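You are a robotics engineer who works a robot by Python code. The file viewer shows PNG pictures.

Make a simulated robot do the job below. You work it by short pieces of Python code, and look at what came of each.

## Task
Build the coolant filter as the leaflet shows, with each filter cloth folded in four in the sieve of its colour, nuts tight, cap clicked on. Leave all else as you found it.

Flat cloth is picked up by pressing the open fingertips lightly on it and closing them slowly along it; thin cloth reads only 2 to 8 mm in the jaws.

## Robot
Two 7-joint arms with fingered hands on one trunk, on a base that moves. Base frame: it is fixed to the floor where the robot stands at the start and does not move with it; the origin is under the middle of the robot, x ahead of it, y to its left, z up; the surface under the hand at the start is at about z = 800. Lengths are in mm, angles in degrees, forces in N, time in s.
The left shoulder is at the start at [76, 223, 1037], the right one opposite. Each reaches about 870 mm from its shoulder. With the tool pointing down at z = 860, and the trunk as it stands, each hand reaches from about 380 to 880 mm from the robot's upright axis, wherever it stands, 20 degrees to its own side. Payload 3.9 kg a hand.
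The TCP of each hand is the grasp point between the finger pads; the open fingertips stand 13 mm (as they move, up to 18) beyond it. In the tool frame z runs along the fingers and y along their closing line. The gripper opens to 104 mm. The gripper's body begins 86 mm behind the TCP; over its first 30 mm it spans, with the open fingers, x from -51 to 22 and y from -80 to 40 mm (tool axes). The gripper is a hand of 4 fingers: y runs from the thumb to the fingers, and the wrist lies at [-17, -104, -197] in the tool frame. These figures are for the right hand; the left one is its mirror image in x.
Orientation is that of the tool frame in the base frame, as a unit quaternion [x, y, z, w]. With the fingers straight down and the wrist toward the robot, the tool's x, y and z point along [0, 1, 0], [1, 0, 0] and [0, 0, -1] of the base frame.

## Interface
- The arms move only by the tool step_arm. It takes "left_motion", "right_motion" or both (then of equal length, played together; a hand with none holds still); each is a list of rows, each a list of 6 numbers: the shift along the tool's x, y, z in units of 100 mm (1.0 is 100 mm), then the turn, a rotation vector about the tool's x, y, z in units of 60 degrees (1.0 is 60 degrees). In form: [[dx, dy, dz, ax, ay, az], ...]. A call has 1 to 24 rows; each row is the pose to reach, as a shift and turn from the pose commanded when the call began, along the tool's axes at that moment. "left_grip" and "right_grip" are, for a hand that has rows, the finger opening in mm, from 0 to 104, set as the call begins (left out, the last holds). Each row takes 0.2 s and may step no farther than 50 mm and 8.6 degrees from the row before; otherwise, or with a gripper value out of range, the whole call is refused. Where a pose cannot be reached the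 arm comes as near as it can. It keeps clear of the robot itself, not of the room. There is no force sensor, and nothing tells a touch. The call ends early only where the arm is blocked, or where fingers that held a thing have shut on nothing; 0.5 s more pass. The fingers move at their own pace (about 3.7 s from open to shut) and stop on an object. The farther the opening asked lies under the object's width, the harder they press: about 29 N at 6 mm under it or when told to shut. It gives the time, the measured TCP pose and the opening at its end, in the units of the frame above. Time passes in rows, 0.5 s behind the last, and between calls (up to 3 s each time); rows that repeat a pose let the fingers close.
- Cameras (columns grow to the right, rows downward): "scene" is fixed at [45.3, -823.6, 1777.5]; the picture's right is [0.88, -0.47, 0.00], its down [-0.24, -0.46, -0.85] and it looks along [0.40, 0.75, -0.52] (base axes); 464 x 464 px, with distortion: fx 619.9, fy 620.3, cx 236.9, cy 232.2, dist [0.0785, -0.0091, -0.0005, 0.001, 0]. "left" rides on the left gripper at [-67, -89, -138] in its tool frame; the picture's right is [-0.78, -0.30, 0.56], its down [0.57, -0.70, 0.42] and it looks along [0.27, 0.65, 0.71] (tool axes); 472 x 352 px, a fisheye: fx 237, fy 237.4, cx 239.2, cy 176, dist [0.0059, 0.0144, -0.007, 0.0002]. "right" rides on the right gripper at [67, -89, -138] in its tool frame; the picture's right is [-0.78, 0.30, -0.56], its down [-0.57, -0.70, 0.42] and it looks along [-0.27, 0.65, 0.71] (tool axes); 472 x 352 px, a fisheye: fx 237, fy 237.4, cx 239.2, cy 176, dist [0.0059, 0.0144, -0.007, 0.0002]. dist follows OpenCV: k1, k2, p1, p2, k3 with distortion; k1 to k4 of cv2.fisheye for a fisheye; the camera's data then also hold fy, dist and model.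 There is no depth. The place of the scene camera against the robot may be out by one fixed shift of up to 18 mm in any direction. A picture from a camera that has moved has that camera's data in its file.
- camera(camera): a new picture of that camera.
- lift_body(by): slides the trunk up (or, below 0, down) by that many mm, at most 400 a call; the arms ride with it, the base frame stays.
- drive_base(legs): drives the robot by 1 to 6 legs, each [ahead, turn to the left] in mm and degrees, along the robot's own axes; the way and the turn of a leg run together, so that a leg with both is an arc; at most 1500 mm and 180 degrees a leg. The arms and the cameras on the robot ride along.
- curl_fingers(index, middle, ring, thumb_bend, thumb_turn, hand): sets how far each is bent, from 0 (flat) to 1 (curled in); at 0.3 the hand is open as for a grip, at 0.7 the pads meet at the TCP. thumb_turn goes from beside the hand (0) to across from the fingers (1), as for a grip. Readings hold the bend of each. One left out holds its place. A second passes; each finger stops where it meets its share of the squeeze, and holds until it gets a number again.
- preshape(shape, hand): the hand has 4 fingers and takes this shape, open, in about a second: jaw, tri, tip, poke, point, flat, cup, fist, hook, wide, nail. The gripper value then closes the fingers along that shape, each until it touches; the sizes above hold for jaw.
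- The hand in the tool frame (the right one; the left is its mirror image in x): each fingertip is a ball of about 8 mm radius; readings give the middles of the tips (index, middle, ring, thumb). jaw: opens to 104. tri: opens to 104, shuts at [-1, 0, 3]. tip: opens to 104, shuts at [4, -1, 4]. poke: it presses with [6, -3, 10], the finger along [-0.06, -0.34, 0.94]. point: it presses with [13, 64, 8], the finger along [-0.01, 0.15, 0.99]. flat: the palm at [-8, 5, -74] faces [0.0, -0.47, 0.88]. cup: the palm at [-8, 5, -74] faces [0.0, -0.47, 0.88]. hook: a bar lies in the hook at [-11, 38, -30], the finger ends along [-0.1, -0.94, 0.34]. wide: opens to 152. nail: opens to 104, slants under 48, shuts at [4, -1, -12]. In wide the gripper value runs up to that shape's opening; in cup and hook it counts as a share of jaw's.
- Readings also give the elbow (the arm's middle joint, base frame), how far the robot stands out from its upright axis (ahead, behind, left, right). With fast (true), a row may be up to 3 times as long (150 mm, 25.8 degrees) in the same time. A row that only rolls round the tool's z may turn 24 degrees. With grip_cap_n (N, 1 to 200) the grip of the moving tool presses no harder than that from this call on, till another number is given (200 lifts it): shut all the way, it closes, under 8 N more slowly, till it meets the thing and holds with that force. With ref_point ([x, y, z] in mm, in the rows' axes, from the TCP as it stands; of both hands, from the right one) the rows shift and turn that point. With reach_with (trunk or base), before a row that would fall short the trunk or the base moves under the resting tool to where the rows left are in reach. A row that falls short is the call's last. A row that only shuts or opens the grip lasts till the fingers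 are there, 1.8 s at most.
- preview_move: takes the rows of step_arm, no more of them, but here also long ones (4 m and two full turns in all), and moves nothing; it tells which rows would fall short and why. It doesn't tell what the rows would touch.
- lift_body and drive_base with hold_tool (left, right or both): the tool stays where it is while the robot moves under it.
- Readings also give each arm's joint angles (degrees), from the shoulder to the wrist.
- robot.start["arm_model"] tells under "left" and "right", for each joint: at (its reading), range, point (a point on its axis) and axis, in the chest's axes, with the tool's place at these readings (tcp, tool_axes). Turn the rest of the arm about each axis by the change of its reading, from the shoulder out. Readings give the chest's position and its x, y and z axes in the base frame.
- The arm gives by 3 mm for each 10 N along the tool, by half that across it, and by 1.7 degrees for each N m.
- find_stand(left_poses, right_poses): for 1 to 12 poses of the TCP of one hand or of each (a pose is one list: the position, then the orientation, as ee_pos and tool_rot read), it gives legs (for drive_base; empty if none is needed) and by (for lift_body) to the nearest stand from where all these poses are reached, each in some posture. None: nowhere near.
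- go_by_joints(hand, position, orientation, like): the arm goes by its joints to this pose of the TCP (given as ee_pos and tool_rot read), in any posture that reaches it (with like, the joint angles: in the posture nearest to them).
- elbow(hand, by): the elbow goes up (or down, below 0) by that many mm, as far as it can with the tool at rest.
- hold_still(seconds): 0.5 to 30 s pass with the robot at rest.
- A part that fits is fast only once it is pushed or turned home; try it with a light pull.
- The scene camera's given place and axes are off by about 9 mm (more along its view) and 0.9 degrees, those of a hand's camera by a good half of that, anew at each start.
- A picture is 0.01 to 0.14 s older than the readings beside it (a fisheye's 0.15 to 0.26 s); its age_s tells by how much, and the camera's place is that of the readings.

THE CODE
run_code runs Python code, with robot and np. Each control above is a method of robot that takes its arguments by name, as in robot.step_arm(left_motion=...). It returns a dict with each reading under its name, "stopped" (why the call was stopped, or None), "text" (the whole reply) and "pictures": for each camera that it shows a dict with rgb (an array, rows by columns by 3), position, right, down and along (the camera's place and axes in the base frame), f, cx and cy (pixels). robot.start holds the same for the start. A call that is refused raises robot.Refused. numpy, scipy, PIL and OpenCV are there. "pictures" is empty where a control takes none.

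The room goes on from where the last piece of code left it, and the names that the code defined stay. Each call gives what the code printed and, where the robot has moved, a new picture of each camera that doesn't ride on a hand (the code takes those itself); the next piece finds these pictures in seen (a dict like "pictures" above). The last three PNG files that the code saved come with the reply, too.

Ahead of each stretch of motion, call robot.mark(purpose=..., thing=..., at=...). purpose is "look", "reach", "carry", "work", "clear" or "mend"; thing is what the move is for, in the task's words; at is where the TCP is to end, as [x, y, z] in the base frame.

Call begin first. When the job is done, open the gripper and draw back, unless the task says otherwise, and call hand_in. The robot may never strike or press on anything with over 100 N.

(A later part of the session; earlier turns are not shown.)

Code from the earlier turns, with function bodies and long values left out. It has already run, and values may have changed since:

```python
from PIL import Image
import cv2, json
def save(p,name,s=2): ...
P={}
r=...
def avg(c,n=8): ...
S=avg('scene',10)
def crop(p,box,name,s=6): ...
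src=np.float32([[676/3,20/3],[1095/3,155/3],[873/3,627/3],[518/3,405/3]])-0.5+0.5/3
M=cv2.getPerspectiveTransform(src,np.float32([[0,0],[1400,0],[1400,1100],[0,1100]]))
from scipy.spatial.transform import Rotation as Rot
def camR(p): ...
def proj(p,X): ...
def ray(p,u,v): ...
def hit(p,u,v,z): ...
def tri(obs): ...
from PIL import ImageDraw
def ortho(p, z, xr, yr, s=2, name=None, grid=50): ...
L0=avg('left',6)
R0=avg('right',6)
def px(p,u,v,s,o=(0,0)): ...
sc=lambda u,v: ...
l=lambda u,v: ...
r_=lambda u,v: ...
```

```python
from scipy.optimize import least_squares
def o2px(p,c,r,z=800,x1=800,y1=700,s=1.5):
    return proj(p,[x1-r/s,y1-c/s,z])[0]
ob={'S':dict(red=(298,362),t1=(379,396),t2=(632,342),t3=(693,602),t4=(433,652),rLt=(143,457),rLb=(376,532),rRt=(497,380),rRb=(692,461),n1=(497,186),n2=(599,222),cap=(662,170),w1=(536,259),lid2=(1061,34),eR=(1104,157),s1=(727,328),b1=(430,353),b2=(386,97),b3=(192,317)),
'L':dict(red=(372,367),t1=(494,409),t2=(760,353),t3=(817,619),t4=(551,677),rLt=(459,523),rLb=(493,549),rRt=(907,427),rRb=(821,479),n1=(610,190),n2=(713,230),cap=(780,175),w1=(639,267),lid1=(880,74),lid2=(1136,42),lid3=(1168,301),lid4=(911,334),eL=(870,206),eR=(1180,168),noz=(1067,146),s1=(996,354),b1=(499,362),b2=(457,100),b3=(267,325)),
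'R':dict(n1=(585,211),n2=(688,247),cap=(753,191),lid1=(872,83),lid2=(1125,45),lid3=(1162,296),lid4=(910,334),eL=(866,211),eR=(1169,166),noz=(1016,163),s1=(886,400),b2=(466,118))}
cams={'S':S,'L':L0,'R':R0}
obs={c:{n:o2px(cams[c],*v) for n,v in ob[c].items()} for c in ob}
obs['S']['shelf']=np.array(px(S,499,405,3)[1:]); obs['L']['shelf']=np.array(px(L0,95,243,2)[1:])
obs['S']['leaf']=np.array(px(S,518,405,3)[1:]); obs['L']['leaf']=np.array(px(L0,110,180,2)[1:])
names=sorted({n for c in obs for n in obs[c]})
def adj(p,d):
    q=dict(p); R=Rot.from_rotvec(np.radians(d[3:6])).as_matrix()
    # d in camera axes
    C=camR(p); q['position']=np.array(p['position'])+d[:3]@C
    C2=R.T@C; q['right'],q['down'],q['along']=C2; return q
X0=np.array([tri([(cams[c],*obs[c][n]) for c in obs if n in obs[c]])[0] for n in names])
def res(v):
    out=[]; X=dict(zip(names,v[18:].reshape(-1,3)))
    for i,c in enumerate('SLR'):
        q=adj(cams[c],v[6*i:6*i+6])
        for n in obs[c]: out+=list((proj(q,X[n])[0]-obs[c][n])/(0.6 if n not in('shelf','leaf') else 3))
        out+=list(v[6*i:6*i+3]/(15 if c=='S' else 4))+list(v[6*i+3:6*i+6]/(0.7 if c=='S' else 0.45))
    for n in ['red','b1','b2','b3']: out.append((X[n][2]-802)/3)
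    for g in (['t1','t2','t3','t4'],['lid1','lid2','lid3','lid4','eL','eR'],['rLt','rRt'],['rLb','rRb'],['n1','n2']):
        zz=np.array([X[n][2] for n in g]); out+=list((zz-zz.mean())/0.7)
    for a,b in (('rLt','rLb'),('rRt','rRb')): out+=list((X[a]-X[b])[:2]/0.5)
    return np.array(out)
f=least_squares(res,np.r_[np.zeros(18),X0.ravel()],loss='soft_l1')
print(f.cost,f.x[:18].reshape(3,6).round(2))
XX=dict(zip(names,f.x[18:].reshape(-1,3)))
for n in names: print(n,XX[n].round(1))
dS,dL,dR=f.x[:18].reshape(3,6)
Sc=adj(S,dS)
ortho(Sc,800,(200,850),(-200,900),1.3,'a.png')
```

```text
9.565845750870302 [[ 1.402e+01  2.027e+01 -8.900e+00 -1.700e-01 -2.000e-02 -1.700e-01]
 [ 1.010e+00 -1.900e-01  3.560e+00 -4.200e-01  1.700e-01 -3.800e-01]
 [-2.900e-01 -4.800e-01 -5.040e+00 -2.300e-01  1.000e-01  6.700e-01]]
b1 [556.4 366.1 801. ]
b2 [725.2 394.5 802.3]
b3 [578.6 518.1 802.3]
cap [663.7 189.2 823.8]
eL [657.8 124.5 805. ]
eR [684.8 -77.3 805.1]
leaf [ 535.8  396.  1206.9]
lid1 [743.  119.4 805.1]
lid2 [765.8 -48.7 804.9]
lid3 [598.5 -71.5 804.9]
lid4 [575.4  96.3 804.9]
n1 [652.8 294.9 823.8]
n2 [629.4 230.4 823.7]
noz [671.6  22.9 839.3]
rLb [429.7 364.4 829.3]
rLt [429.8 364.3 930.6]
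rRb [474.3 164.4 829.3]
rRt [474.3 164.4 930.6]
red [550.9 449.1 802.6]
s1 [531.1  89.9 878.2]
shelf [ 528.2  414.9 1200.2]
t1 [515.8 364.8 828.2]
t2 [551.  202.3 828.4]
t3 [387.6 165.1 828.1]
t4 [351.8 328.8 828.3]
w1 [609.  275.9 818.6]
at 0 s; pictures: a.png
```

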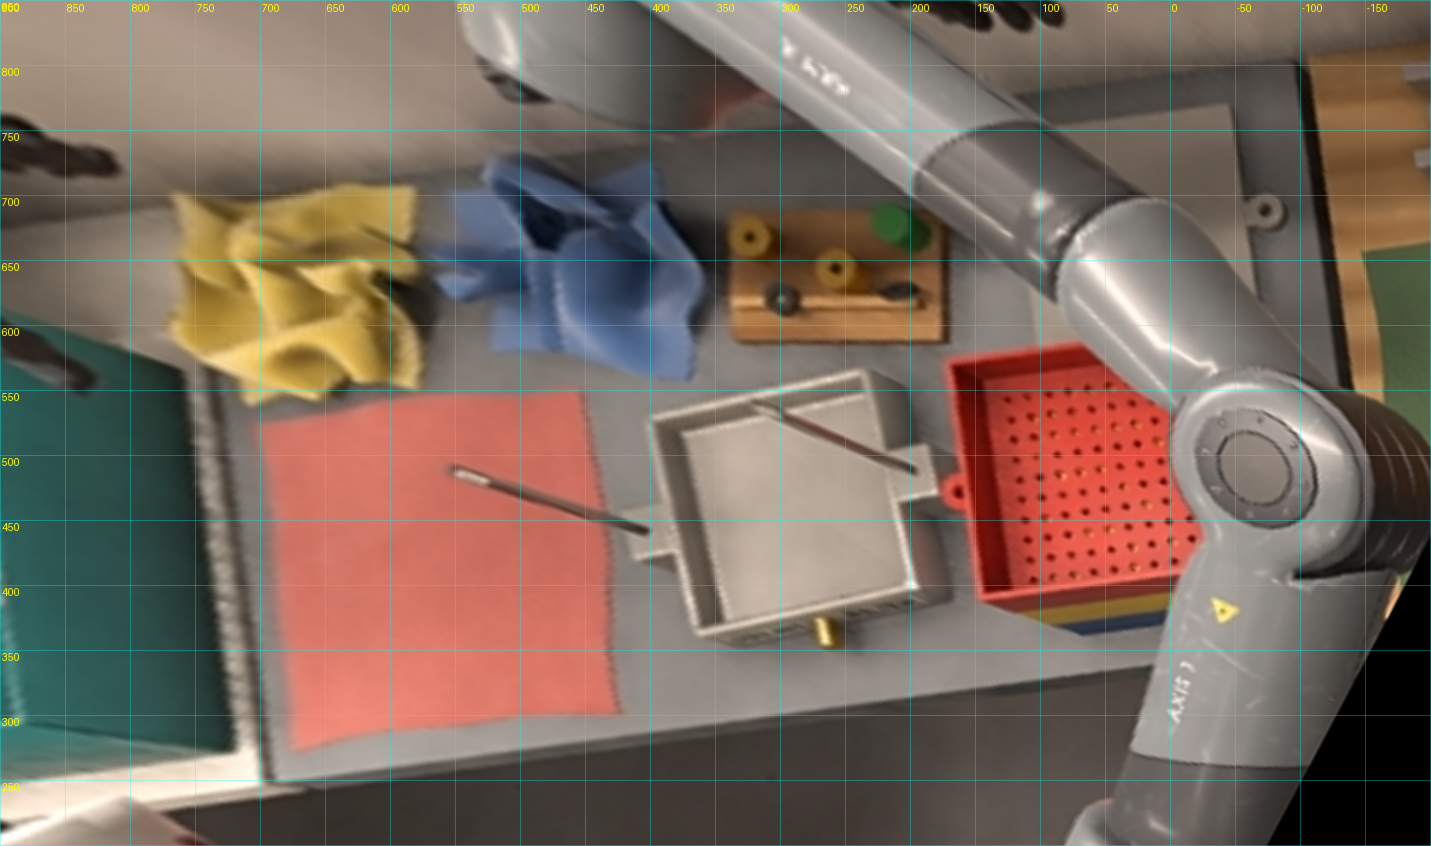

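```python
TA=np.radians(7.3); U=np.array([np.cos(TA),np.sin(TA),0]); V=np.array([-np.sin(TA),np.cos(TA),0]); Z=np.array([0,0,1.])
def uv(X): X=np.array(X,float); return np.array([X@U,X@V,X[2]]).round(1)
def W(u,v,z): return u*U+v*V+z*Z
def hitplane(p,u,v,n,d):
    w=ray(p,u,v); o=np.array(p['position']); return o+w*(d-o@n)/(w@n)
s3=lambda a,b: px(Sc,a,b,3)[1:]
for n,(a,b) in dict(tFL=(133,762),tBR=(1143,1092),tBL=(545,610),tF=(492,1205),boxFR=(152,733),boxBR=(428,645)).items(): print(n,uv(hit(Sc,*s3(a,b),801)))
for n,(a,b) in dict(railwall=(524,112),shelfBR=(1122,562),darkB=(1245,712)).items(): print(n,uv(hitplane(Sc,*s3(a,b),U,788)))
zr=hitplane(Sc,*s3(524,112),U,788)[2]; print('rail',uv(hit(Sc,*s3(345,137),zr)),uv(hit(Sc,*s3(110,12),zr)))
zs=hitplane(Sc,*s3(1122,562),U,788)[2]; print('shelf',uv(hit(Sc,*s3(499,405),zs)),uv(hit(Sc,*s3(880,645),zs)))
zd=hitplane(Sc,*s3(1245,712),U,788)[2]; print('dark',uv(hit(Sc,*s3(1013,820),zd)),uv(hit(Sc,*s3(1352,1055),zd)))
vb=uv(hit(Sc,*s3(152,733),801))[1]
print('boxtop',uv(hitplane(Sc,*s3(135,648),V,vb)),uv(hitplane(Sc,*s3(420,560),V,vb)),uv(hitplane(Sc,*s3(470,258),V,vb)))
ur=uv(hit(Sc,*s3(345,137),zr))[0]; print('towel low',uv(hitplane(Sc,*s3(335,275),U,ur-15)))
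AM=robot.start['arm_model']
def fk(h,q):
    m=AM[h]; R=np.eye(3); t=np.zeros(3); pts=[]
    for i in range(7):
        a=np.array(m['axis'][i]); p=np.array(m['point'][i]); pts.append(R@p+t)
        Ri=Rot.from_rotvec(a/np.linalg.norm(a)*np.radians(q[i]-m['at'][i])).as_matrix()
        t=R@(p-Ri@p)+t; R=R@Ri
    return R@np.array(m['tcp'])+t, R@np.array(m['tool_axes']).T, pts
R0nat=np.array([[0,1,0],[1,0,0],[0,0,-1.]])
def ori(yaw=0,pitch=0,roll=0):
    # yaw about base z (0: wrist toward -x); pitch>0: fingers point ahead; roll>0: fingers point left
    return Rot.from_euler('z',yaw,degrees=True).as_matrix()@Rot.from_euler('y',-pitch,degrees=True).as_matrix()@Rot.from_euler('x',roll,degrees=True).as_matrix()@R0nat
def ik(h,p,R,q0):
    rg=np.array(AM[h]['range'])
    def f(q):
        a,b,pts=fk(h,q)
        return np.r_[a-p,Rot.from_matrix(b@R.T).as_rotvec()*300,0.01*(q-q0)]
    s=least_squares(f,np.clip(q0,rg[:,0]+3.1,rg[:,1]-3.1),bounds=(rg[:,0]+3,rg[:,1]-3),max_nfev=60)
    return s.x,np.linalg.norm(s.fun[:6]),fk(h,s.x)[2]
def test(su,sv,zc,poses):
    Rb=Rot.from_euler('z',7.3,degrees=True).as_matrix(); c=W(su,sv,zc)
    for h,n,(u,v,z),yaw in poses:
        q,e,pts=ik(h,Rb.T@(W(u,v,z)-c),Rb.T@ori(yaw+7.3),np.array(AM[h]['at']))
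        print(h,n,round(e,1),q.round(0),'elbow',uv(Rb@pts[3]+c).round(0))
poses=[('right','stack',(372,-66,820),0),('right','tray',(400,197,850),5),('right','trayhi',(400,197,965),5),('right','lid',(668,-62,825),0),('right','nut',(685,210,820),0),
('right','clNR',(375,400,815),0),('right','clFR',(590,400,815),0),('right','hang',(380,400,1080),0),('right','yel',(630,505,815),20),('right','fold2',(420,500,815),90),('right','rodL',(473,306,930),90),('right','rodL',(473,306,930),-60),('right','rodR',(491,103,930),90),('right','rodR',(491,103,930),-60),
('left','clNL',(375,610,815),0),('left','clFL',(590,610,815),0),('left','hang',(380,610,1080),0),('left','blue',(645,440,815),0),('left','fold2',(420,500,815),-90),('left','put',(480,260,870),-90)]
test(-70,350,1150,poses)
```

```text
tFL [331.6 640.1 801. ]
tBR [ 780.8 -199.6  801. ]
tBL [791.9 673.2 801. ]
tF [337.4 -23.8 801. ]
boxFR [363.8 677.8 801. ]
boxBR [655.3 677.8 801. ]
railwall [ 788.   655.9 1322.3]
shelfBR [ 788.  -108.9 1195.2]
darkB [ 788.  -223.7 1138.3]
rail [ 618.4  669.5 1322.3] [ 620.4 1238.5 1322.3]
shelf [ 581.7  353.5 1195.2] [ 589.1 -102.2 1195.2]
dark [ 588.7 -227.4 1138.3] [ 588.8 -464.4 1138.3]
boxtop [362.9 677.8 894.4] [655.  677.8 899.3] [ 734.5  677.8 1192.6]
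towel low [ 603.4  689.3 1198.1]
right stack 0.0 [  60.  113.  -96.  112. -101.   16. -154.] elbow [  18. -149. 1242.]
right tray 0.0 [  64.   80.  -75.  127. -133.   59. -108.] elbow [ 166. -120. 1173.]
right trayhi 0.0 [  75.   88.  -68.  130. -112.   64. -117.] elbow [ 140. -127. 1223.]
right lid 38.3 [  66.   64.  -82.   53.  -90.   32. -169.] elbow [ 220.  -78. 1135.]
right nut 0.0 [  70.   37.  -70.   47. -115.   46. -148.] elbow [ 288.   37. 1102.]
right clNR 0.0 [  72.   34.  -80.  110. -142.   84.  -85.] elbow [ 292.   51. 1101.]
right clFR 0.0 [  76.   24.  -77.   62. -131.   60. -115.] elbow [ 304.  108. 1108.]
right hang 0.0 [  98.   45.  -64.  110. -108.   95.  -97.] elbow [ 283.   41. 1256.]
right yel 0.0 [  80.   -4.  -66.   15. -117.   43. -161.] elbow [ 278.  246. 1098.]
right fold2 0.0 [ 120.    7. -131.   76. -154.  -24.  -85.] elbow [ 271.  242. 1273.]
right rodL 0.0 [ 129.   36. -141.   89. -161.  -41.  -93.] elbow [ 247.  109. 1356.]
right rodL 0.0 [  85.   36.  -75.   88. -119.  110.  -56.] elbow [ 303.   64. 1172.]
right rodR 69.4 [ 111.   52. -144.   67. -161.  -67. -111.] elbow [ 259.   10. 1282.]
right rodR 0.0 [  76.   69.  -73.  102. -121.   97.  -72.] elbow [ 217.  -81. 1190.]
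left clNL 0.0 [-12.  59. -21. 137.  18. -67.  51.] elbow [-22. 816. 992.]
left clFL 0.0 [ 30.  47. -35.  94.  32. -63.  40.] elbow [161. 758. 988.]
left hang 3.4 [-63. 106.  79. 141.  82. -66.  59.] elbow [   3.  845. 1251.]
left blue 0.0 [ 47.  24. -46.  74.  23. -67.  49.] elbow [242. 637. 987.]
left fold2 0.0 [ 21.  46. -25. 112.  81. -80. -48.] elbow [126. 765. 969.]
left put 0.0 [ 53.  21. -46.  90.  72. -74. -29.] elbow [ 259.  618. 1005.]
at 0 s; pictures: none, as the robot has not moved
```

```python
def roll_out(legs,n=20):
    x=y=h=0; out=[(0,0,0)]
    for d,t in legs:
        for i in range(n):
            hm=h+np.radians(t)/n/2; x+=d/n*np.cos(hm); y+=d/n*np.sin(hm); h+=np.radians(t)/n; out.append((x,y,h))
    return np.array(out)
goal=W(-50,360,0)
from scipy.optimize import minimize
def armu(o,pt): return (o[:,0]+pt[0]*np.cos(o[:,2])-pt[1]*np.sin(o[:,2]))*U[0]+(o[:,1]+pt[0]*np.sin(o[:,2])+pt[1]*np.cos(o[:,2]))*U[1]
def cons(v):
    o=roll_out(v.reshape(3,2)); return np.r_[o[-1,0]-goal[0],o[-1,1]-goal[1],np.degrees(o[-1,2])-7.3]
def ineq(v):
    o=roll_out(v.reshape(3,2))
    return np.r_[(540-armu(o,(575,-76)))[8:],(660-armu(o,(700,-58)))[8:],560-armu(o,(400,-330)),310-armu(o,(250,-240)),310-armu(o,(250,240)),590-armu(o,(550,373))[8:]]
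best=minimize(lambda v: sum(np.hypot(v[0::2],v[1::2]*7)),[-400,-10,200,80,300,-60],constraints=[dict(type='eq',fun=cons),dict(type='ineq',fun=ineq)],method='SLSQP')
print(best.x.round(1),best.fun,cons(best.x).round(1),ineq(best.x).min())
print(roll_out(best.x.reshape(3,2))[::5].round(2))
def quat(R): return list(Rot.from_matrix(R).as_quat())
print(robot.find_stand(left_poses=[list(W(375,610,815))+quat(ori(7.3)),list(W(590,610,815))+quat(ori(7.3))],right_poses=[list(W(375,400,815))+quat(ori(7.3)),list(W(590,400,815))+quat(ori(7.3)),list(W(372,-66,820))+quat(ori(7.3))]))
```

```text
[-294.4   63.1  540.3   19.2  -25.   -75.1] 1613.8066551443783 [ 0.  0. -0.] -1.774770908014034e-08
[[ 0.0000e+00  0.0000e+00  0.0000e+00]
 [-7.2670e+01 -1.0070e+01  2.8000e-01]
 [-1.3986e+02 -3.9540e+01  5.5000e-01]
 [-1.9651e+02 -8.6170e+01  8.3000e-01]
 [-2.3833e+02 -1.4645e+02  1.1000e+00]
 [-1.8242e+02 -2.3530e+01  1.1900e+00]
 [-1.3700e+02  1.0364e+02  1.2700e+00]
 [-1.0239e+02  2.3417e+02  1.3500e+00]
 [-7.8820e+01  3.6714e+02  1.4400e+00]
 [-8.0650e+01  3.6118e+02  1.1100e+00]
 [-8.4290e+01  3.5613e+02  7.8000e-01]
 [-8.9370e+01  3.5252e+02  4.5000e-01]
 [-9.5340e+01  3.5073e+02  1.3000e-01]]
{'stopped': None, 'text': 'legs: [[0.0, -90.0], [-300.0, 0.0], [0.0, 90.0]]\nby: 100.0', 'legs': [[0.0, -90.0], [-300.0, 0.0], [0.0, 90.0]], 'by': 100.0, 'pictures': {}}
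at 0 s; pictures: scene
```

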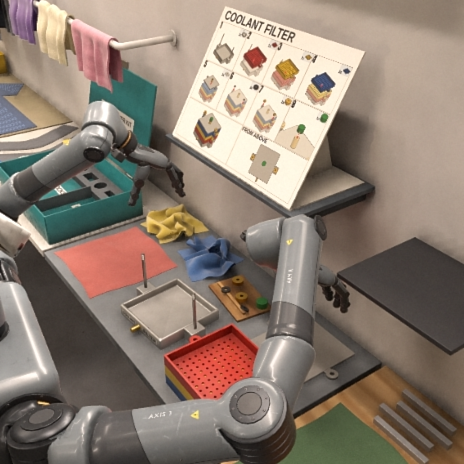

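```python
robot.mark(purpose="reach",thing="red sieve",at=[378,-18,870])
r=robot.drive_base(legs=[[-294,63],[540,19],[-25,-75]])
print(r['text'])
L1=avg('left',4); R1=avg('right',4); save(L1,'a.png'); save(R1,'b.png')
```

```text
time_s: 6.8
left_ee_pos: [-153.7, 516.2, 1066.6]
left_tool_rot: [0.362, 0.932, -0.001, -0.002]
left_finger_gap: 103.7
left_shape: jaw
left_bend: [0.3, 0.3, 0.3, 0.3, 0.98]
left_fingertips: [[-12.9, 59.3, 3.3], [11.2, 60.5, 3.7], [34.8, 60.4, 0.3], [-0.5, -60.4, 1.7]]
left_joint angles: [16.3, 85.7, 24.4, 122.7, 86.5, -96.0, 34.5]
left_elbow: [-488.1, 349.0, 1039.1]
right_ee_pos: [263.1, 335.5, 990.2]
right_tool_rot: [0.357, 0.934, -0.002, -0.002]
right_finger_gap: 103.7
right_shape: jaw
right_bend: [0.3, 0.3, 0.3, 0.3, 0.98]
right_fingertips: [[11.9, 59.8, 3.2], [-10.5, 59.5, 4.3], [-34.9, 59.9, -0.1], [0.5, -60.5, 1.0]]
right_joint angles: [92.1, 54.8, -63.3, 86.0, -107.3, 81.5, -128.8]
right_elbow: [295.1, -78.0, 1124.0]
trunk travel left (down, up): [-489.0, 451.0]
robot x, y, heading: [-195.7, -87.6, 48.2]
stands out: [700.0, 240.0, 580.0, 430.0]
chest position: [-195.5, -86.5, 1036.3]
chest axes: [[0.6695, 0.7428, -0.0001], [-0.7428, 0.6695, -0.0001], [0.0, 0.0002, 1.0]]
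stopped in leg 1: the robot was blocked (the scanner: something stands in the base's way); the commanded pose is now the measured one
at 7 s; pictures: scene, a.png, b.png
```

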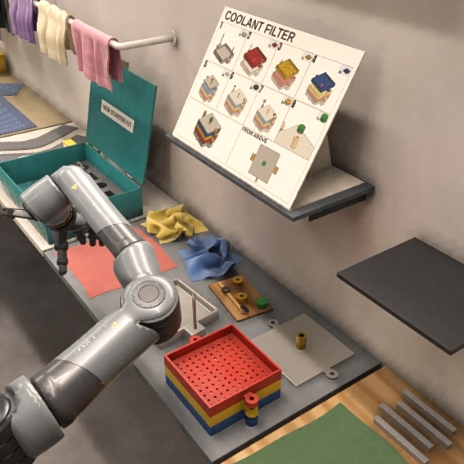

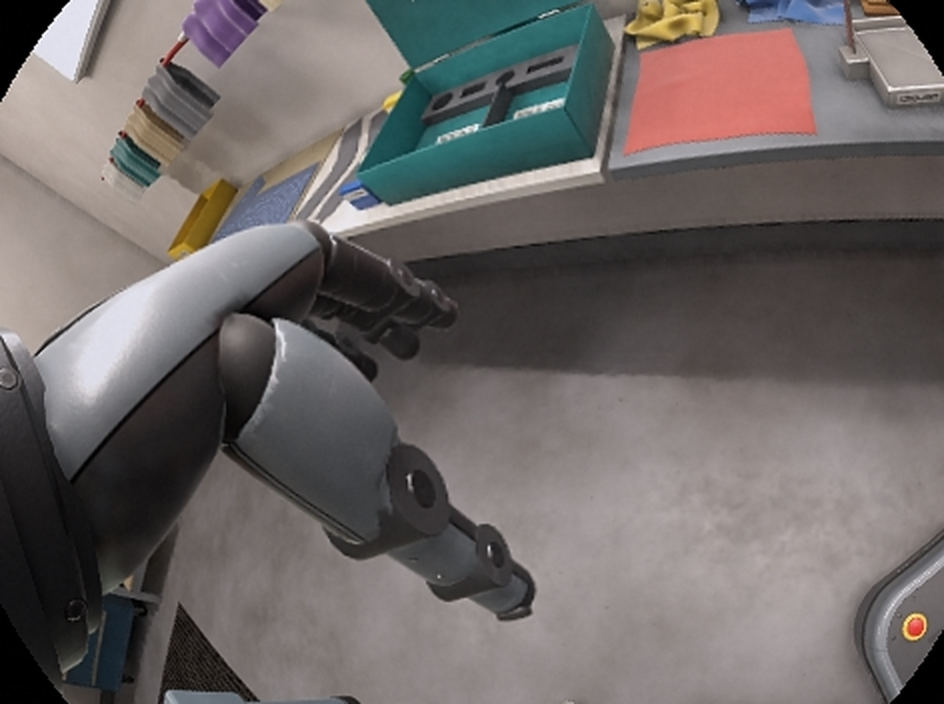

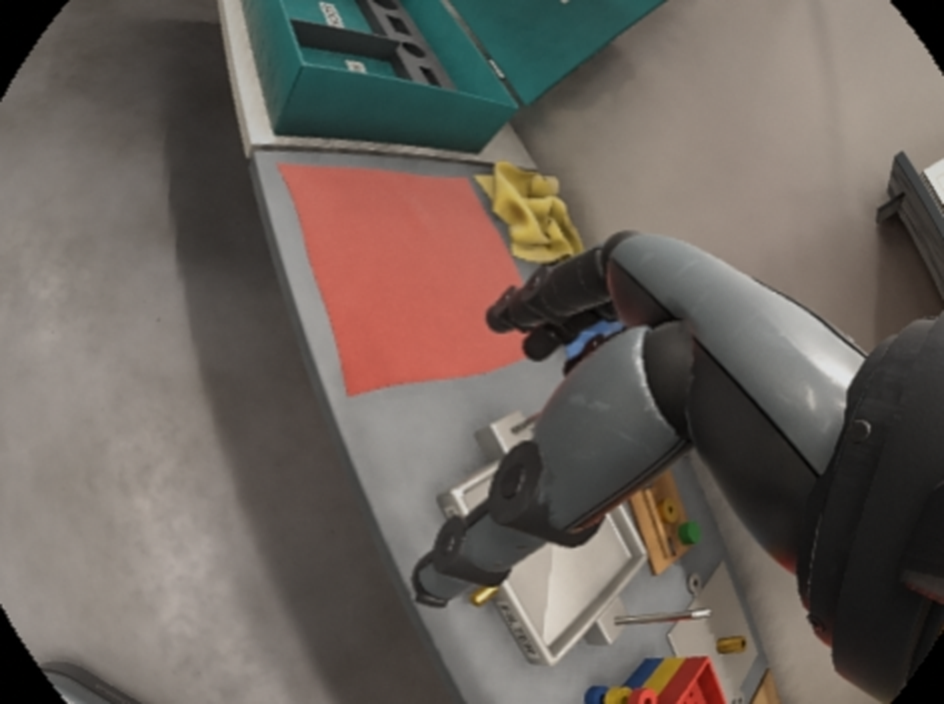

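```python
S1=adj(avg('scene',6),dS)
for n,(a,b) in dict(bl=(180,700),bm=(450,702),br=(800,702),mat1=(178,602),mat2=(255,700),cart=(130,650),cart2=(100,690),base=(857,630),base2=(942,530)).items():
    print(n,uv(hit(L1,*px(L1,a,b,2)[1:],0)))
ortho(L1,0,(-1200,900),(-600,2400),0.4,'a.png',grid=200)
crop(S1,(150,290,390,450),'b.png',6)
```

```text
bl [-1781.6  2878.5     0. ]
bm [-703.4 1184.     0. ]
br [-395.2  284.7    0. ]
mat1 [-1266.3  3203.5     0. ]
mat2 [-1268.5  2136.5     0. ]
cart [-2051.   3917.6     0. ]
cart2 [-2912.3  4583.7     0. ]
base [-214.7  196.4    0. ]
base2 [20.7 22.   0. ]
at 7 s; pictures: a.png, b.png
```

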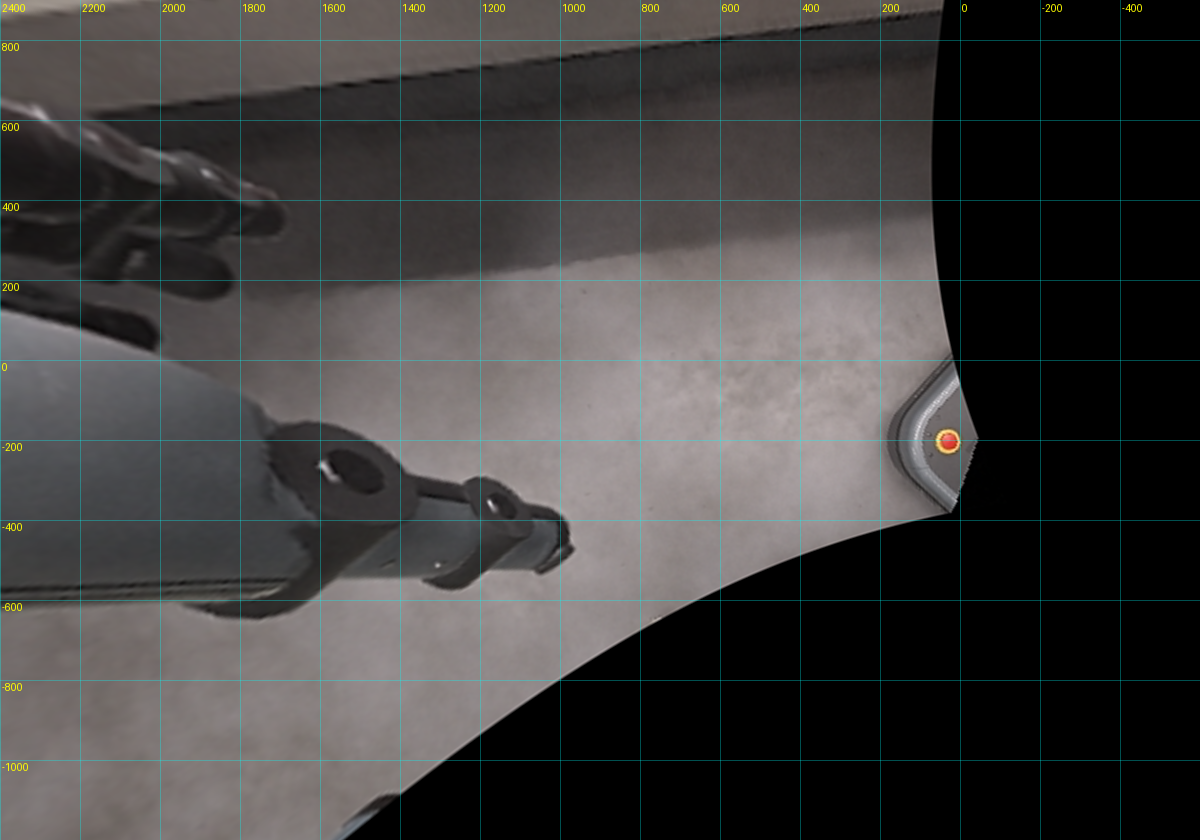

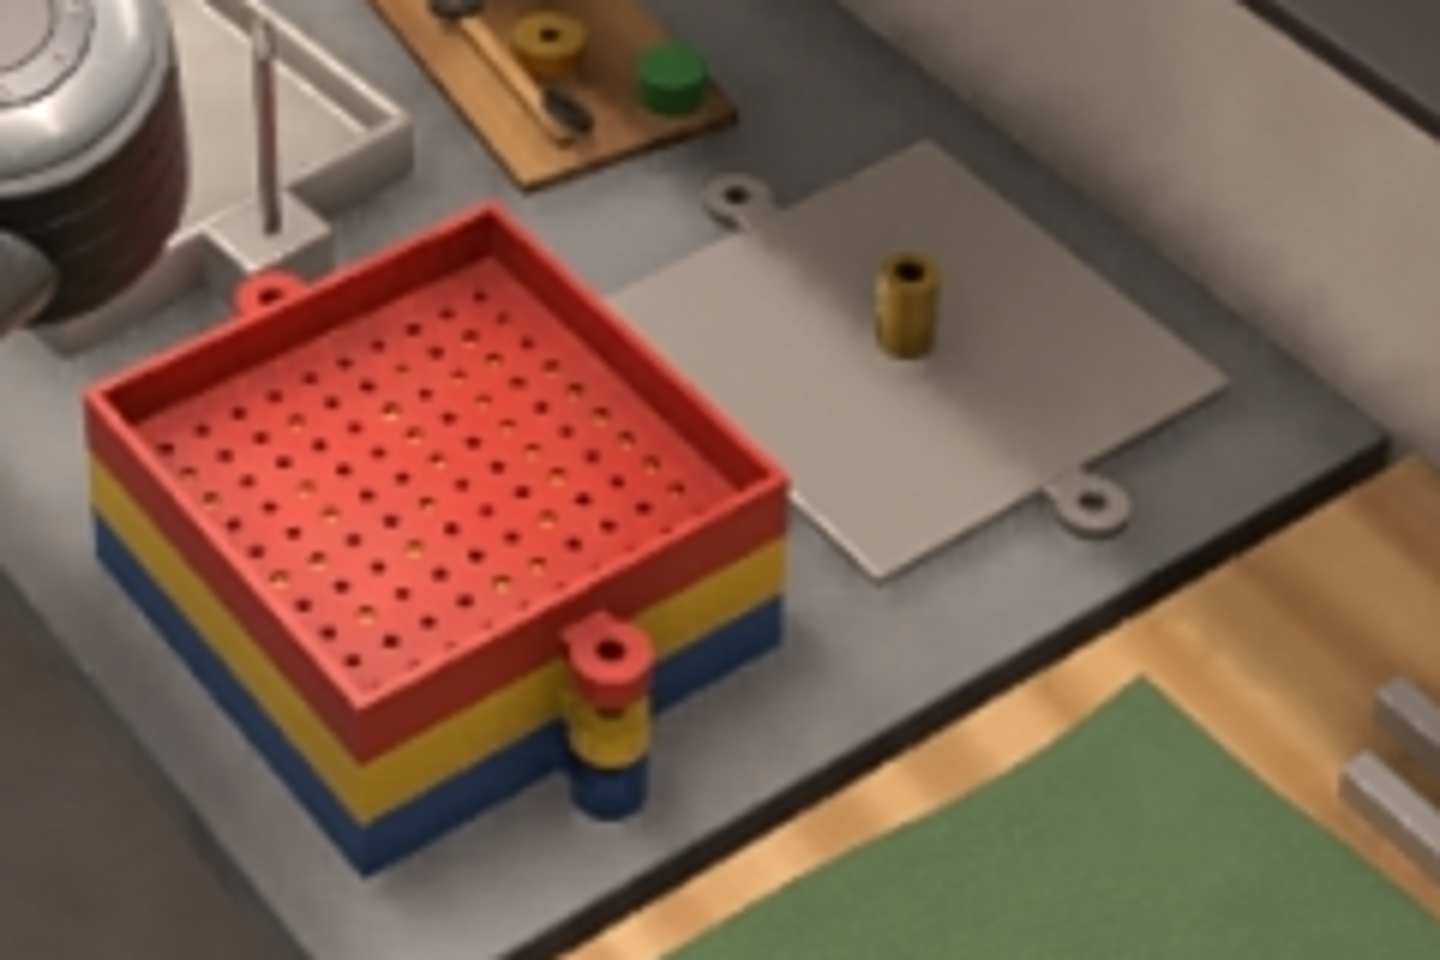

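```python
robot.mark(purpose="reach",thing="red sieve",at=[378,-18,870])
r=robot.drive_base(legs=[[250,30],[286,0],[-100,-71]])
print(r['text'])
L2=avg('left',4); R2=avg('right',4); save(L2,'a.png'); save(R2,'b.png')
```

```text
time_s: 11.2
left_ee_pos: [-344.3, 702.0, 1066.6]
left_tool_rot: [0.106, 0.994, -0.002, -0.002]
left_finger_gap: 103.7
left_shape: jaw
left_bend: [0.3, 0.3, 0.3, 0.3, 0.98]
left_fingertips: [[-12.9, 59.3, 3.3], [11.2, 60.5, 3.7], [34.8, 60.4, 0.3], [-0.5, -60.4, 1.7]]
left_joint angles: [16.2, 85.6, 24.5, 122.7, 86.4, -96.1, 34.5]
left_elbow: [-548.0, 389.0, 1038.0]
right_ee_pos: [107.2, 756.0, 990.1]
right_tool_rot: [0.101, 0.995, -0.002, -0.001]
right_finger_gap: 103.7
right_shape: jaw
right_bend: [0.3, 0.3, 0.3, 0.3, 0.98]
right_fingertips: [[11.9, 59.8, 3.2], [-10.5, 59.5, 4.3], [-34.9, 59.9, -0.1], [0.5, -60.5, 1.0]]
right_joint angles: [92.1, 54.9, -63.3, 86.1, -107.3, 81.5, -128.7]
right_elbow: [343.0, 415.0, 1124.1]
trunk travel left (down, up): [-489.0, 451.0]
robot x, y, heading: [-75.1, 157.7, 78.5]
stands out: [700.0, 240.0, 580.0, 430.0]
chest position: [-76.5, 160.5, 1036.4]
chest axes: [[0.2034, 0.9791, -0.0002], [-0.9791, 0.2034, -0.0001], [-0.0001, 0.0002, 1.0]]
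stopped in leg 2: the robot was blocked (the scanner: something stands in an arm's way); the commanded pose is now the measured one
at 11 s; pictures: scene, a.png, b.png
```

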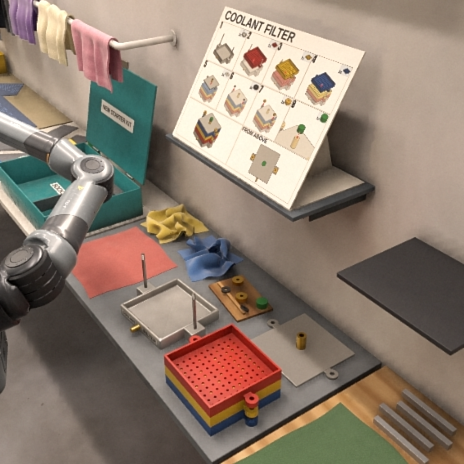

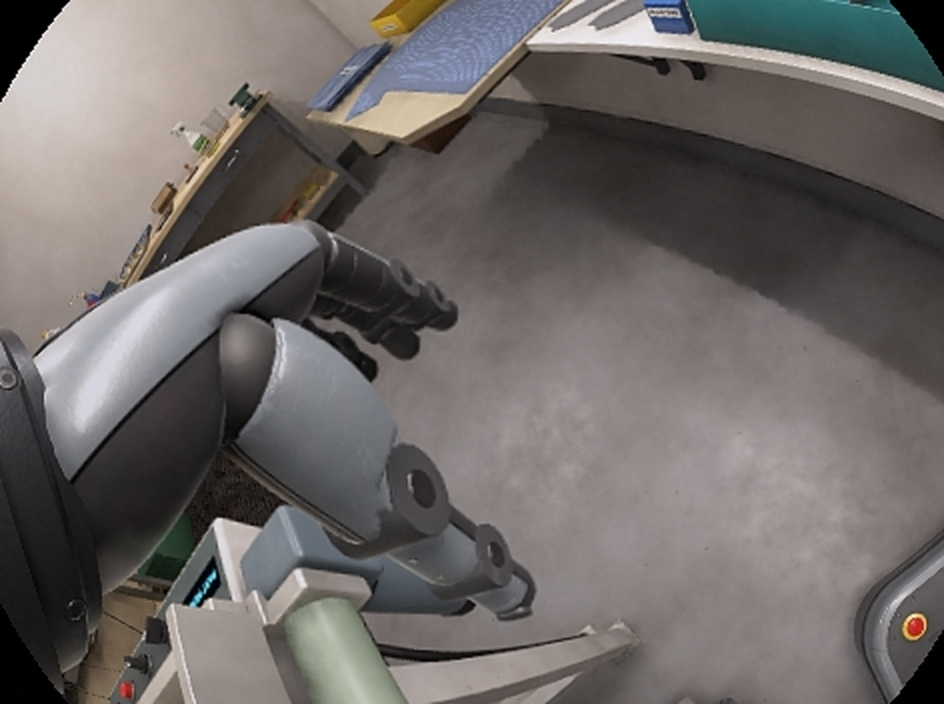

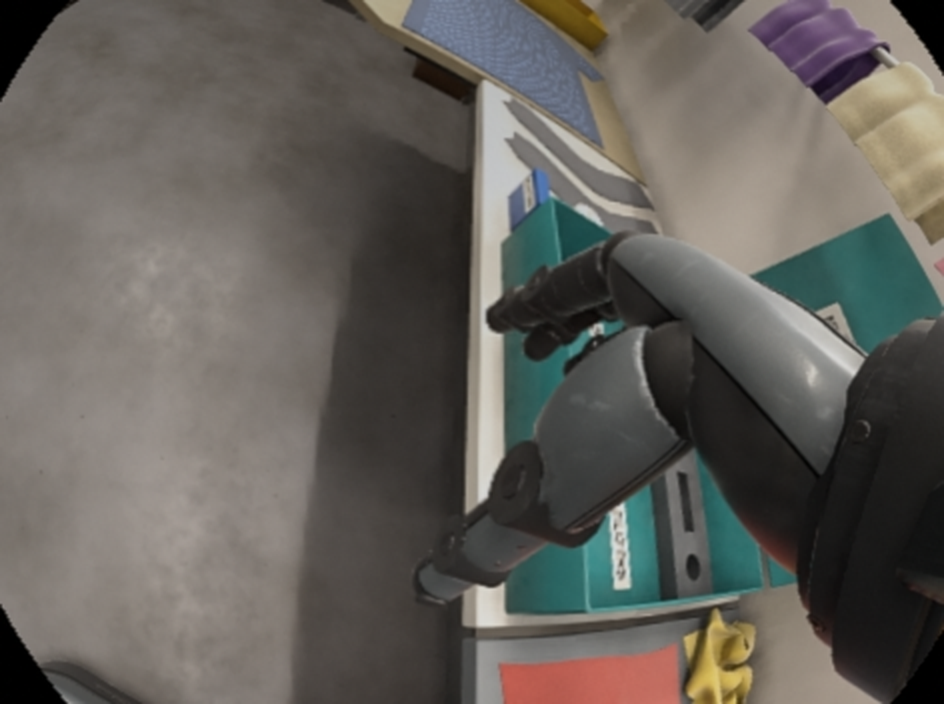

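```python
a=lambda u,v: px(L1,u,v,2); b=lambda u,v: px(L2,u,v,2)
print('foot',hit(*a(570,702),0),hit(*b(622,622),0),hit(*b(640,640),0))
print('bluebox',tri([a(168,692),b(283,506)]))
print('bluecyl',tri([a(357,700),b(474,603)]))
for n,(u_,v_) in dict(bb=(283,506),bb2=(378,556),wh=(218,518),wh2=(300,570),wh3=(370,580),gr=(355,605),gr2=(410,700),wh4=(170,605),leg=(400,660)).items():
    print(n,[hit(*b(u_,v_),z).round(0)[:2] for z in (800,900,1000,1050,1100)])
print(L2['position'])
crop(L2,(30,230,340,352),'a.png',4); crop(L1,(30,280,340,352),'b.png',4)
S2=adj(avg('scene',8),dS)
```

```text
foot [-646.5828745   757.05869794    0.        ] [-652.5853112   758.64670248    0.        ] [-642.93928711  692.58522296    0.        ]
bluebox (array([-554.9,  859.3,  976.6]), array([0.6, 0.6]))
bluecyl (array([-524.6,  773.3,  765.9]), array([22.5, 22.5]))
bb [array([-756., 1059.]), array([-642.,  946.]), array([-529.,  833.]), array([-472.,  776.]), array([-416.,  719.])]
bb2 [array([-615.,  875.]), array([-537.,  807.]), array([-458.,  740.]), array([-419.,  706.]), array([-379.,  672.])]
wh [array([-953., 1174.]), array([-791., 1032.]), array([-629.,  891.]), array([-548.,  820.]), array([-466.,  749.])]
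wh2 [array([-757.,  943.]), array([-643.,  859.]), array([-530.,  774.]), array([-473.,  732.]), array([-416.,  690.])]
wh3 [array([-641.,  857.]), array([-556.,  794.]), array([-471.,  730.]), array([-429.,  699.]), array([-386.,  667.])]
gr [array([-679.,  843.]), array([-585.,  784.]), array([-490.,  724.]), array([-443.,  694.]), array([-396.,  664.])]
gr2 [array([-659.,  707.]), array([-569.,  681.]), array([-480.,  655.]), array([-435.,  642.]), array([-391.,  629.])]
wh4 [array([-1220.,  1120.]), array([-991.,  991.]), array([-763.,  863.]), array([-649.,  799.]), array([-535.,  735.])]
leg [array([-647.,  752.]), array([-561.,  715.]), array([-474.,  678.]), array([-431.,  659.]), array([-388.,  640.])]
[-297.7  601.6 1204. ]
at 11 s; pictures: a.png, b.png
```

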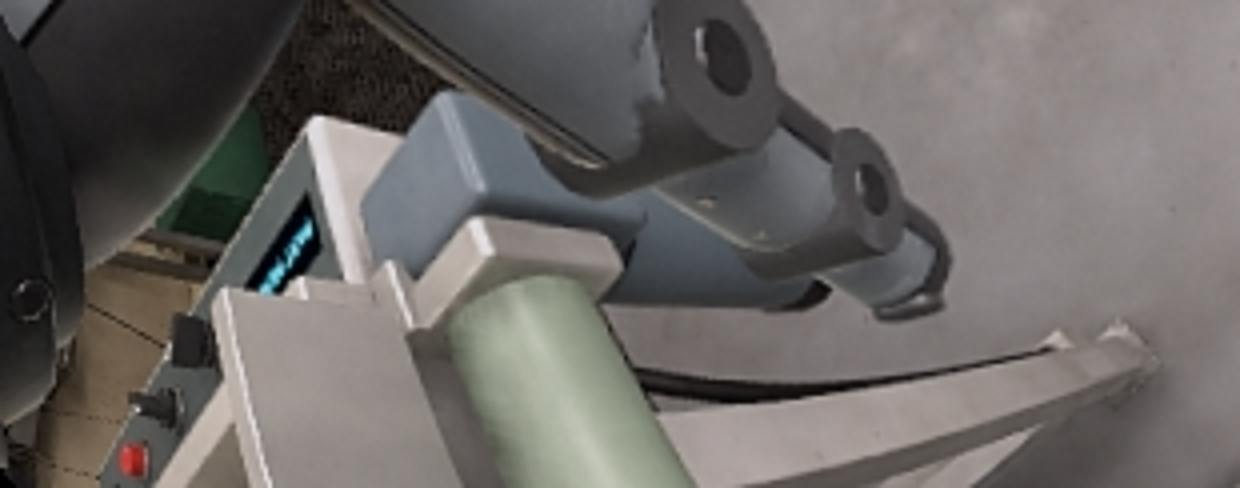

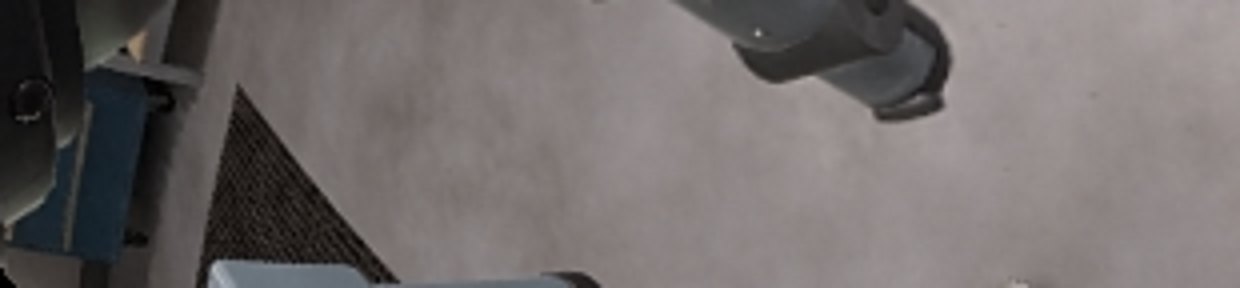

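```python
robot.mark(purpose="reach",thing="red sieve",at=[378,-18,870])
r=robot.lift_body(by=120,hold_tool="right")
print(r['stopped'],r['left_elbow'],r['right_ee_pos'],r['right_elbow'],r['chest position'])
if not r['stopped']:
    r=robot.drive_base(legs=[[258,0],[-100,-71]])
    print(r['text'])
L3=avg('left',4); R3=avg('right',4); save(L3,'a.png'); save(R3,'b.png')
```

```text
None [-548.1, 389.0, 1158.8] [107.1, 756.3, 989.4] [353.2, 415.9, 1198.1] [-76.6, 160.4, 1155.5]
time_s: 18.9
left_ee_pos: [340.7, 768.3, 1186.4]
left_tool_rot: [0.672, 0.74, 0.0, -0.003]
left_finger_gap: 103.7
left_shape: jaw
left_bend: [0.3, 0.3, 0.3, 0.3, 0.98]
left_fingertips: [[-12.9, 59.3, 3.3], [11.2, 60.5, 3.7], [34.8, 60.4, 0.3], [-0.5, -60.4, 1.7]]
left_joint angles: [16.2, 85.7, 24.6, 122.6, 86.6, -96.1, 34.4]
left_elbow: [-18.9, 867.9, 1157.9]
right_ee_pos: [529.7, 354.4, 989.8]
right_tool_rot: [0.668, 0.744, -0.001, -0.002]
right_finger_gap: 103.7
right_shape: jaw
right_bend: [0.3, 0.3, 0.3, 0.3, 0.98]
right_fingertips: [[11.9, 59.8, 3.2], [-10.5, 59.5, 4.3], [-34.9, 59.9, -0.1], [0.5, -60.5, 1.0]]
right_joint angles: [83.0, 54.0, -69.0, 91.4, -115.8, 72.1, -121.4]
right_elbow: [280.8, 18.0, 1198.9]
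trunk travel left (down, up): [-608.0, 332.0]
robot x, y, heading: [-95.1, 350.8, 6.1]
stands out: [700.0, 240.0, 580.0, 440.0]
chest position: [-93.5, 348.3, 1155.4]
chest axes: [[0.9946, 0.1039, -0.0003], [-0.1039, 0.9946, 0.0002], [0.0003, -0.0001, 1.0]]
at 19 s; pictures: scene, a.png, b.png
```

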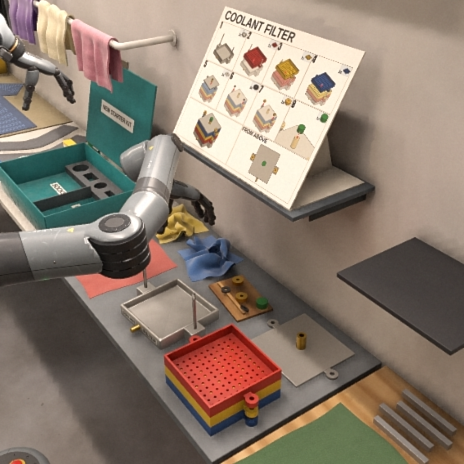

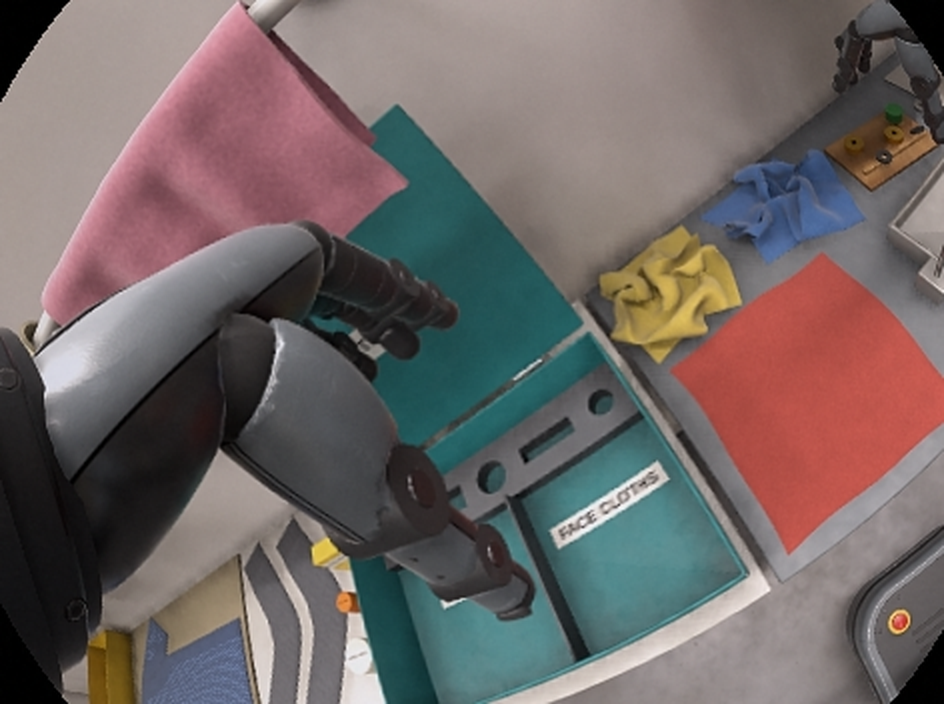

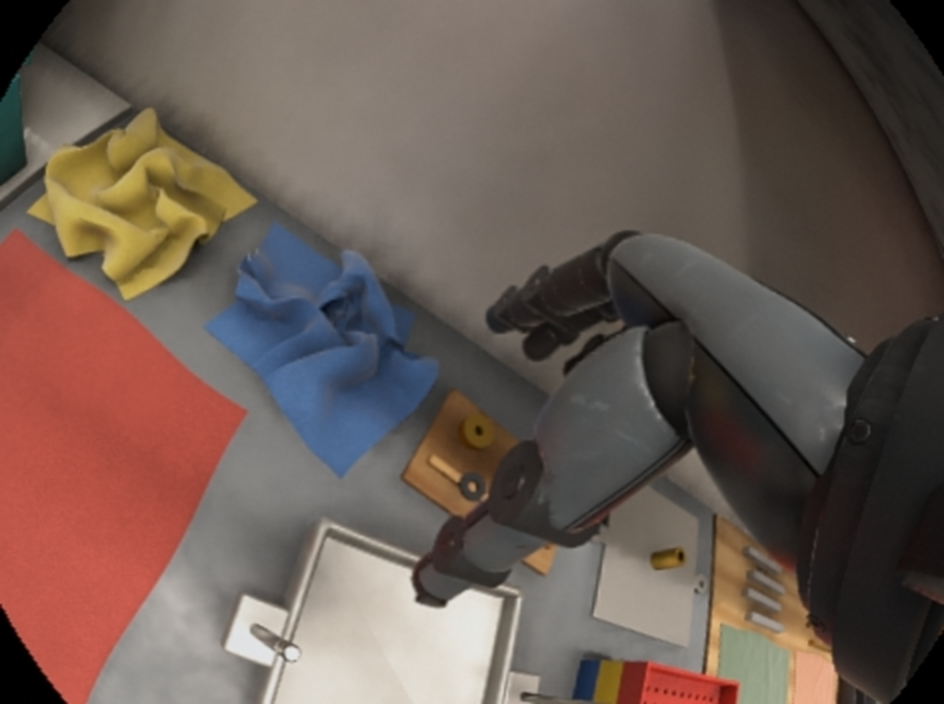

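```python
def marks(p,pts,name,s=3,box=None):
    im=Image.fromarray(p['rgb'])
    if box is None: box=(0,0,im.width,im.height)
    im=im.crop(box); im=im.resize((im.width*s,im.height*s),Image.BICUBIC); D=ImageDraw.Draw(im)
    for n,X in pts.items():
        q=(proj(p,X)[0]-np.array(box[:2])+0.5)*s-0.5
        D.ellipse([q[0]-2,q[1]-2,q[0]+2,q[1]+2],outline=(0,255,0)); D.text((q[0]+4,q[1]-10),str(n),fill=(0,255,255))
    im.save(name)
marks(adj(R3,dR),XX,'a.png'); marks(adj(L3,dL),XX,'b.png'); marks(adj(R1,dR),XX,'c.png')
```

```text
at 19 s; pictures: a.png, b.png, c.png
```

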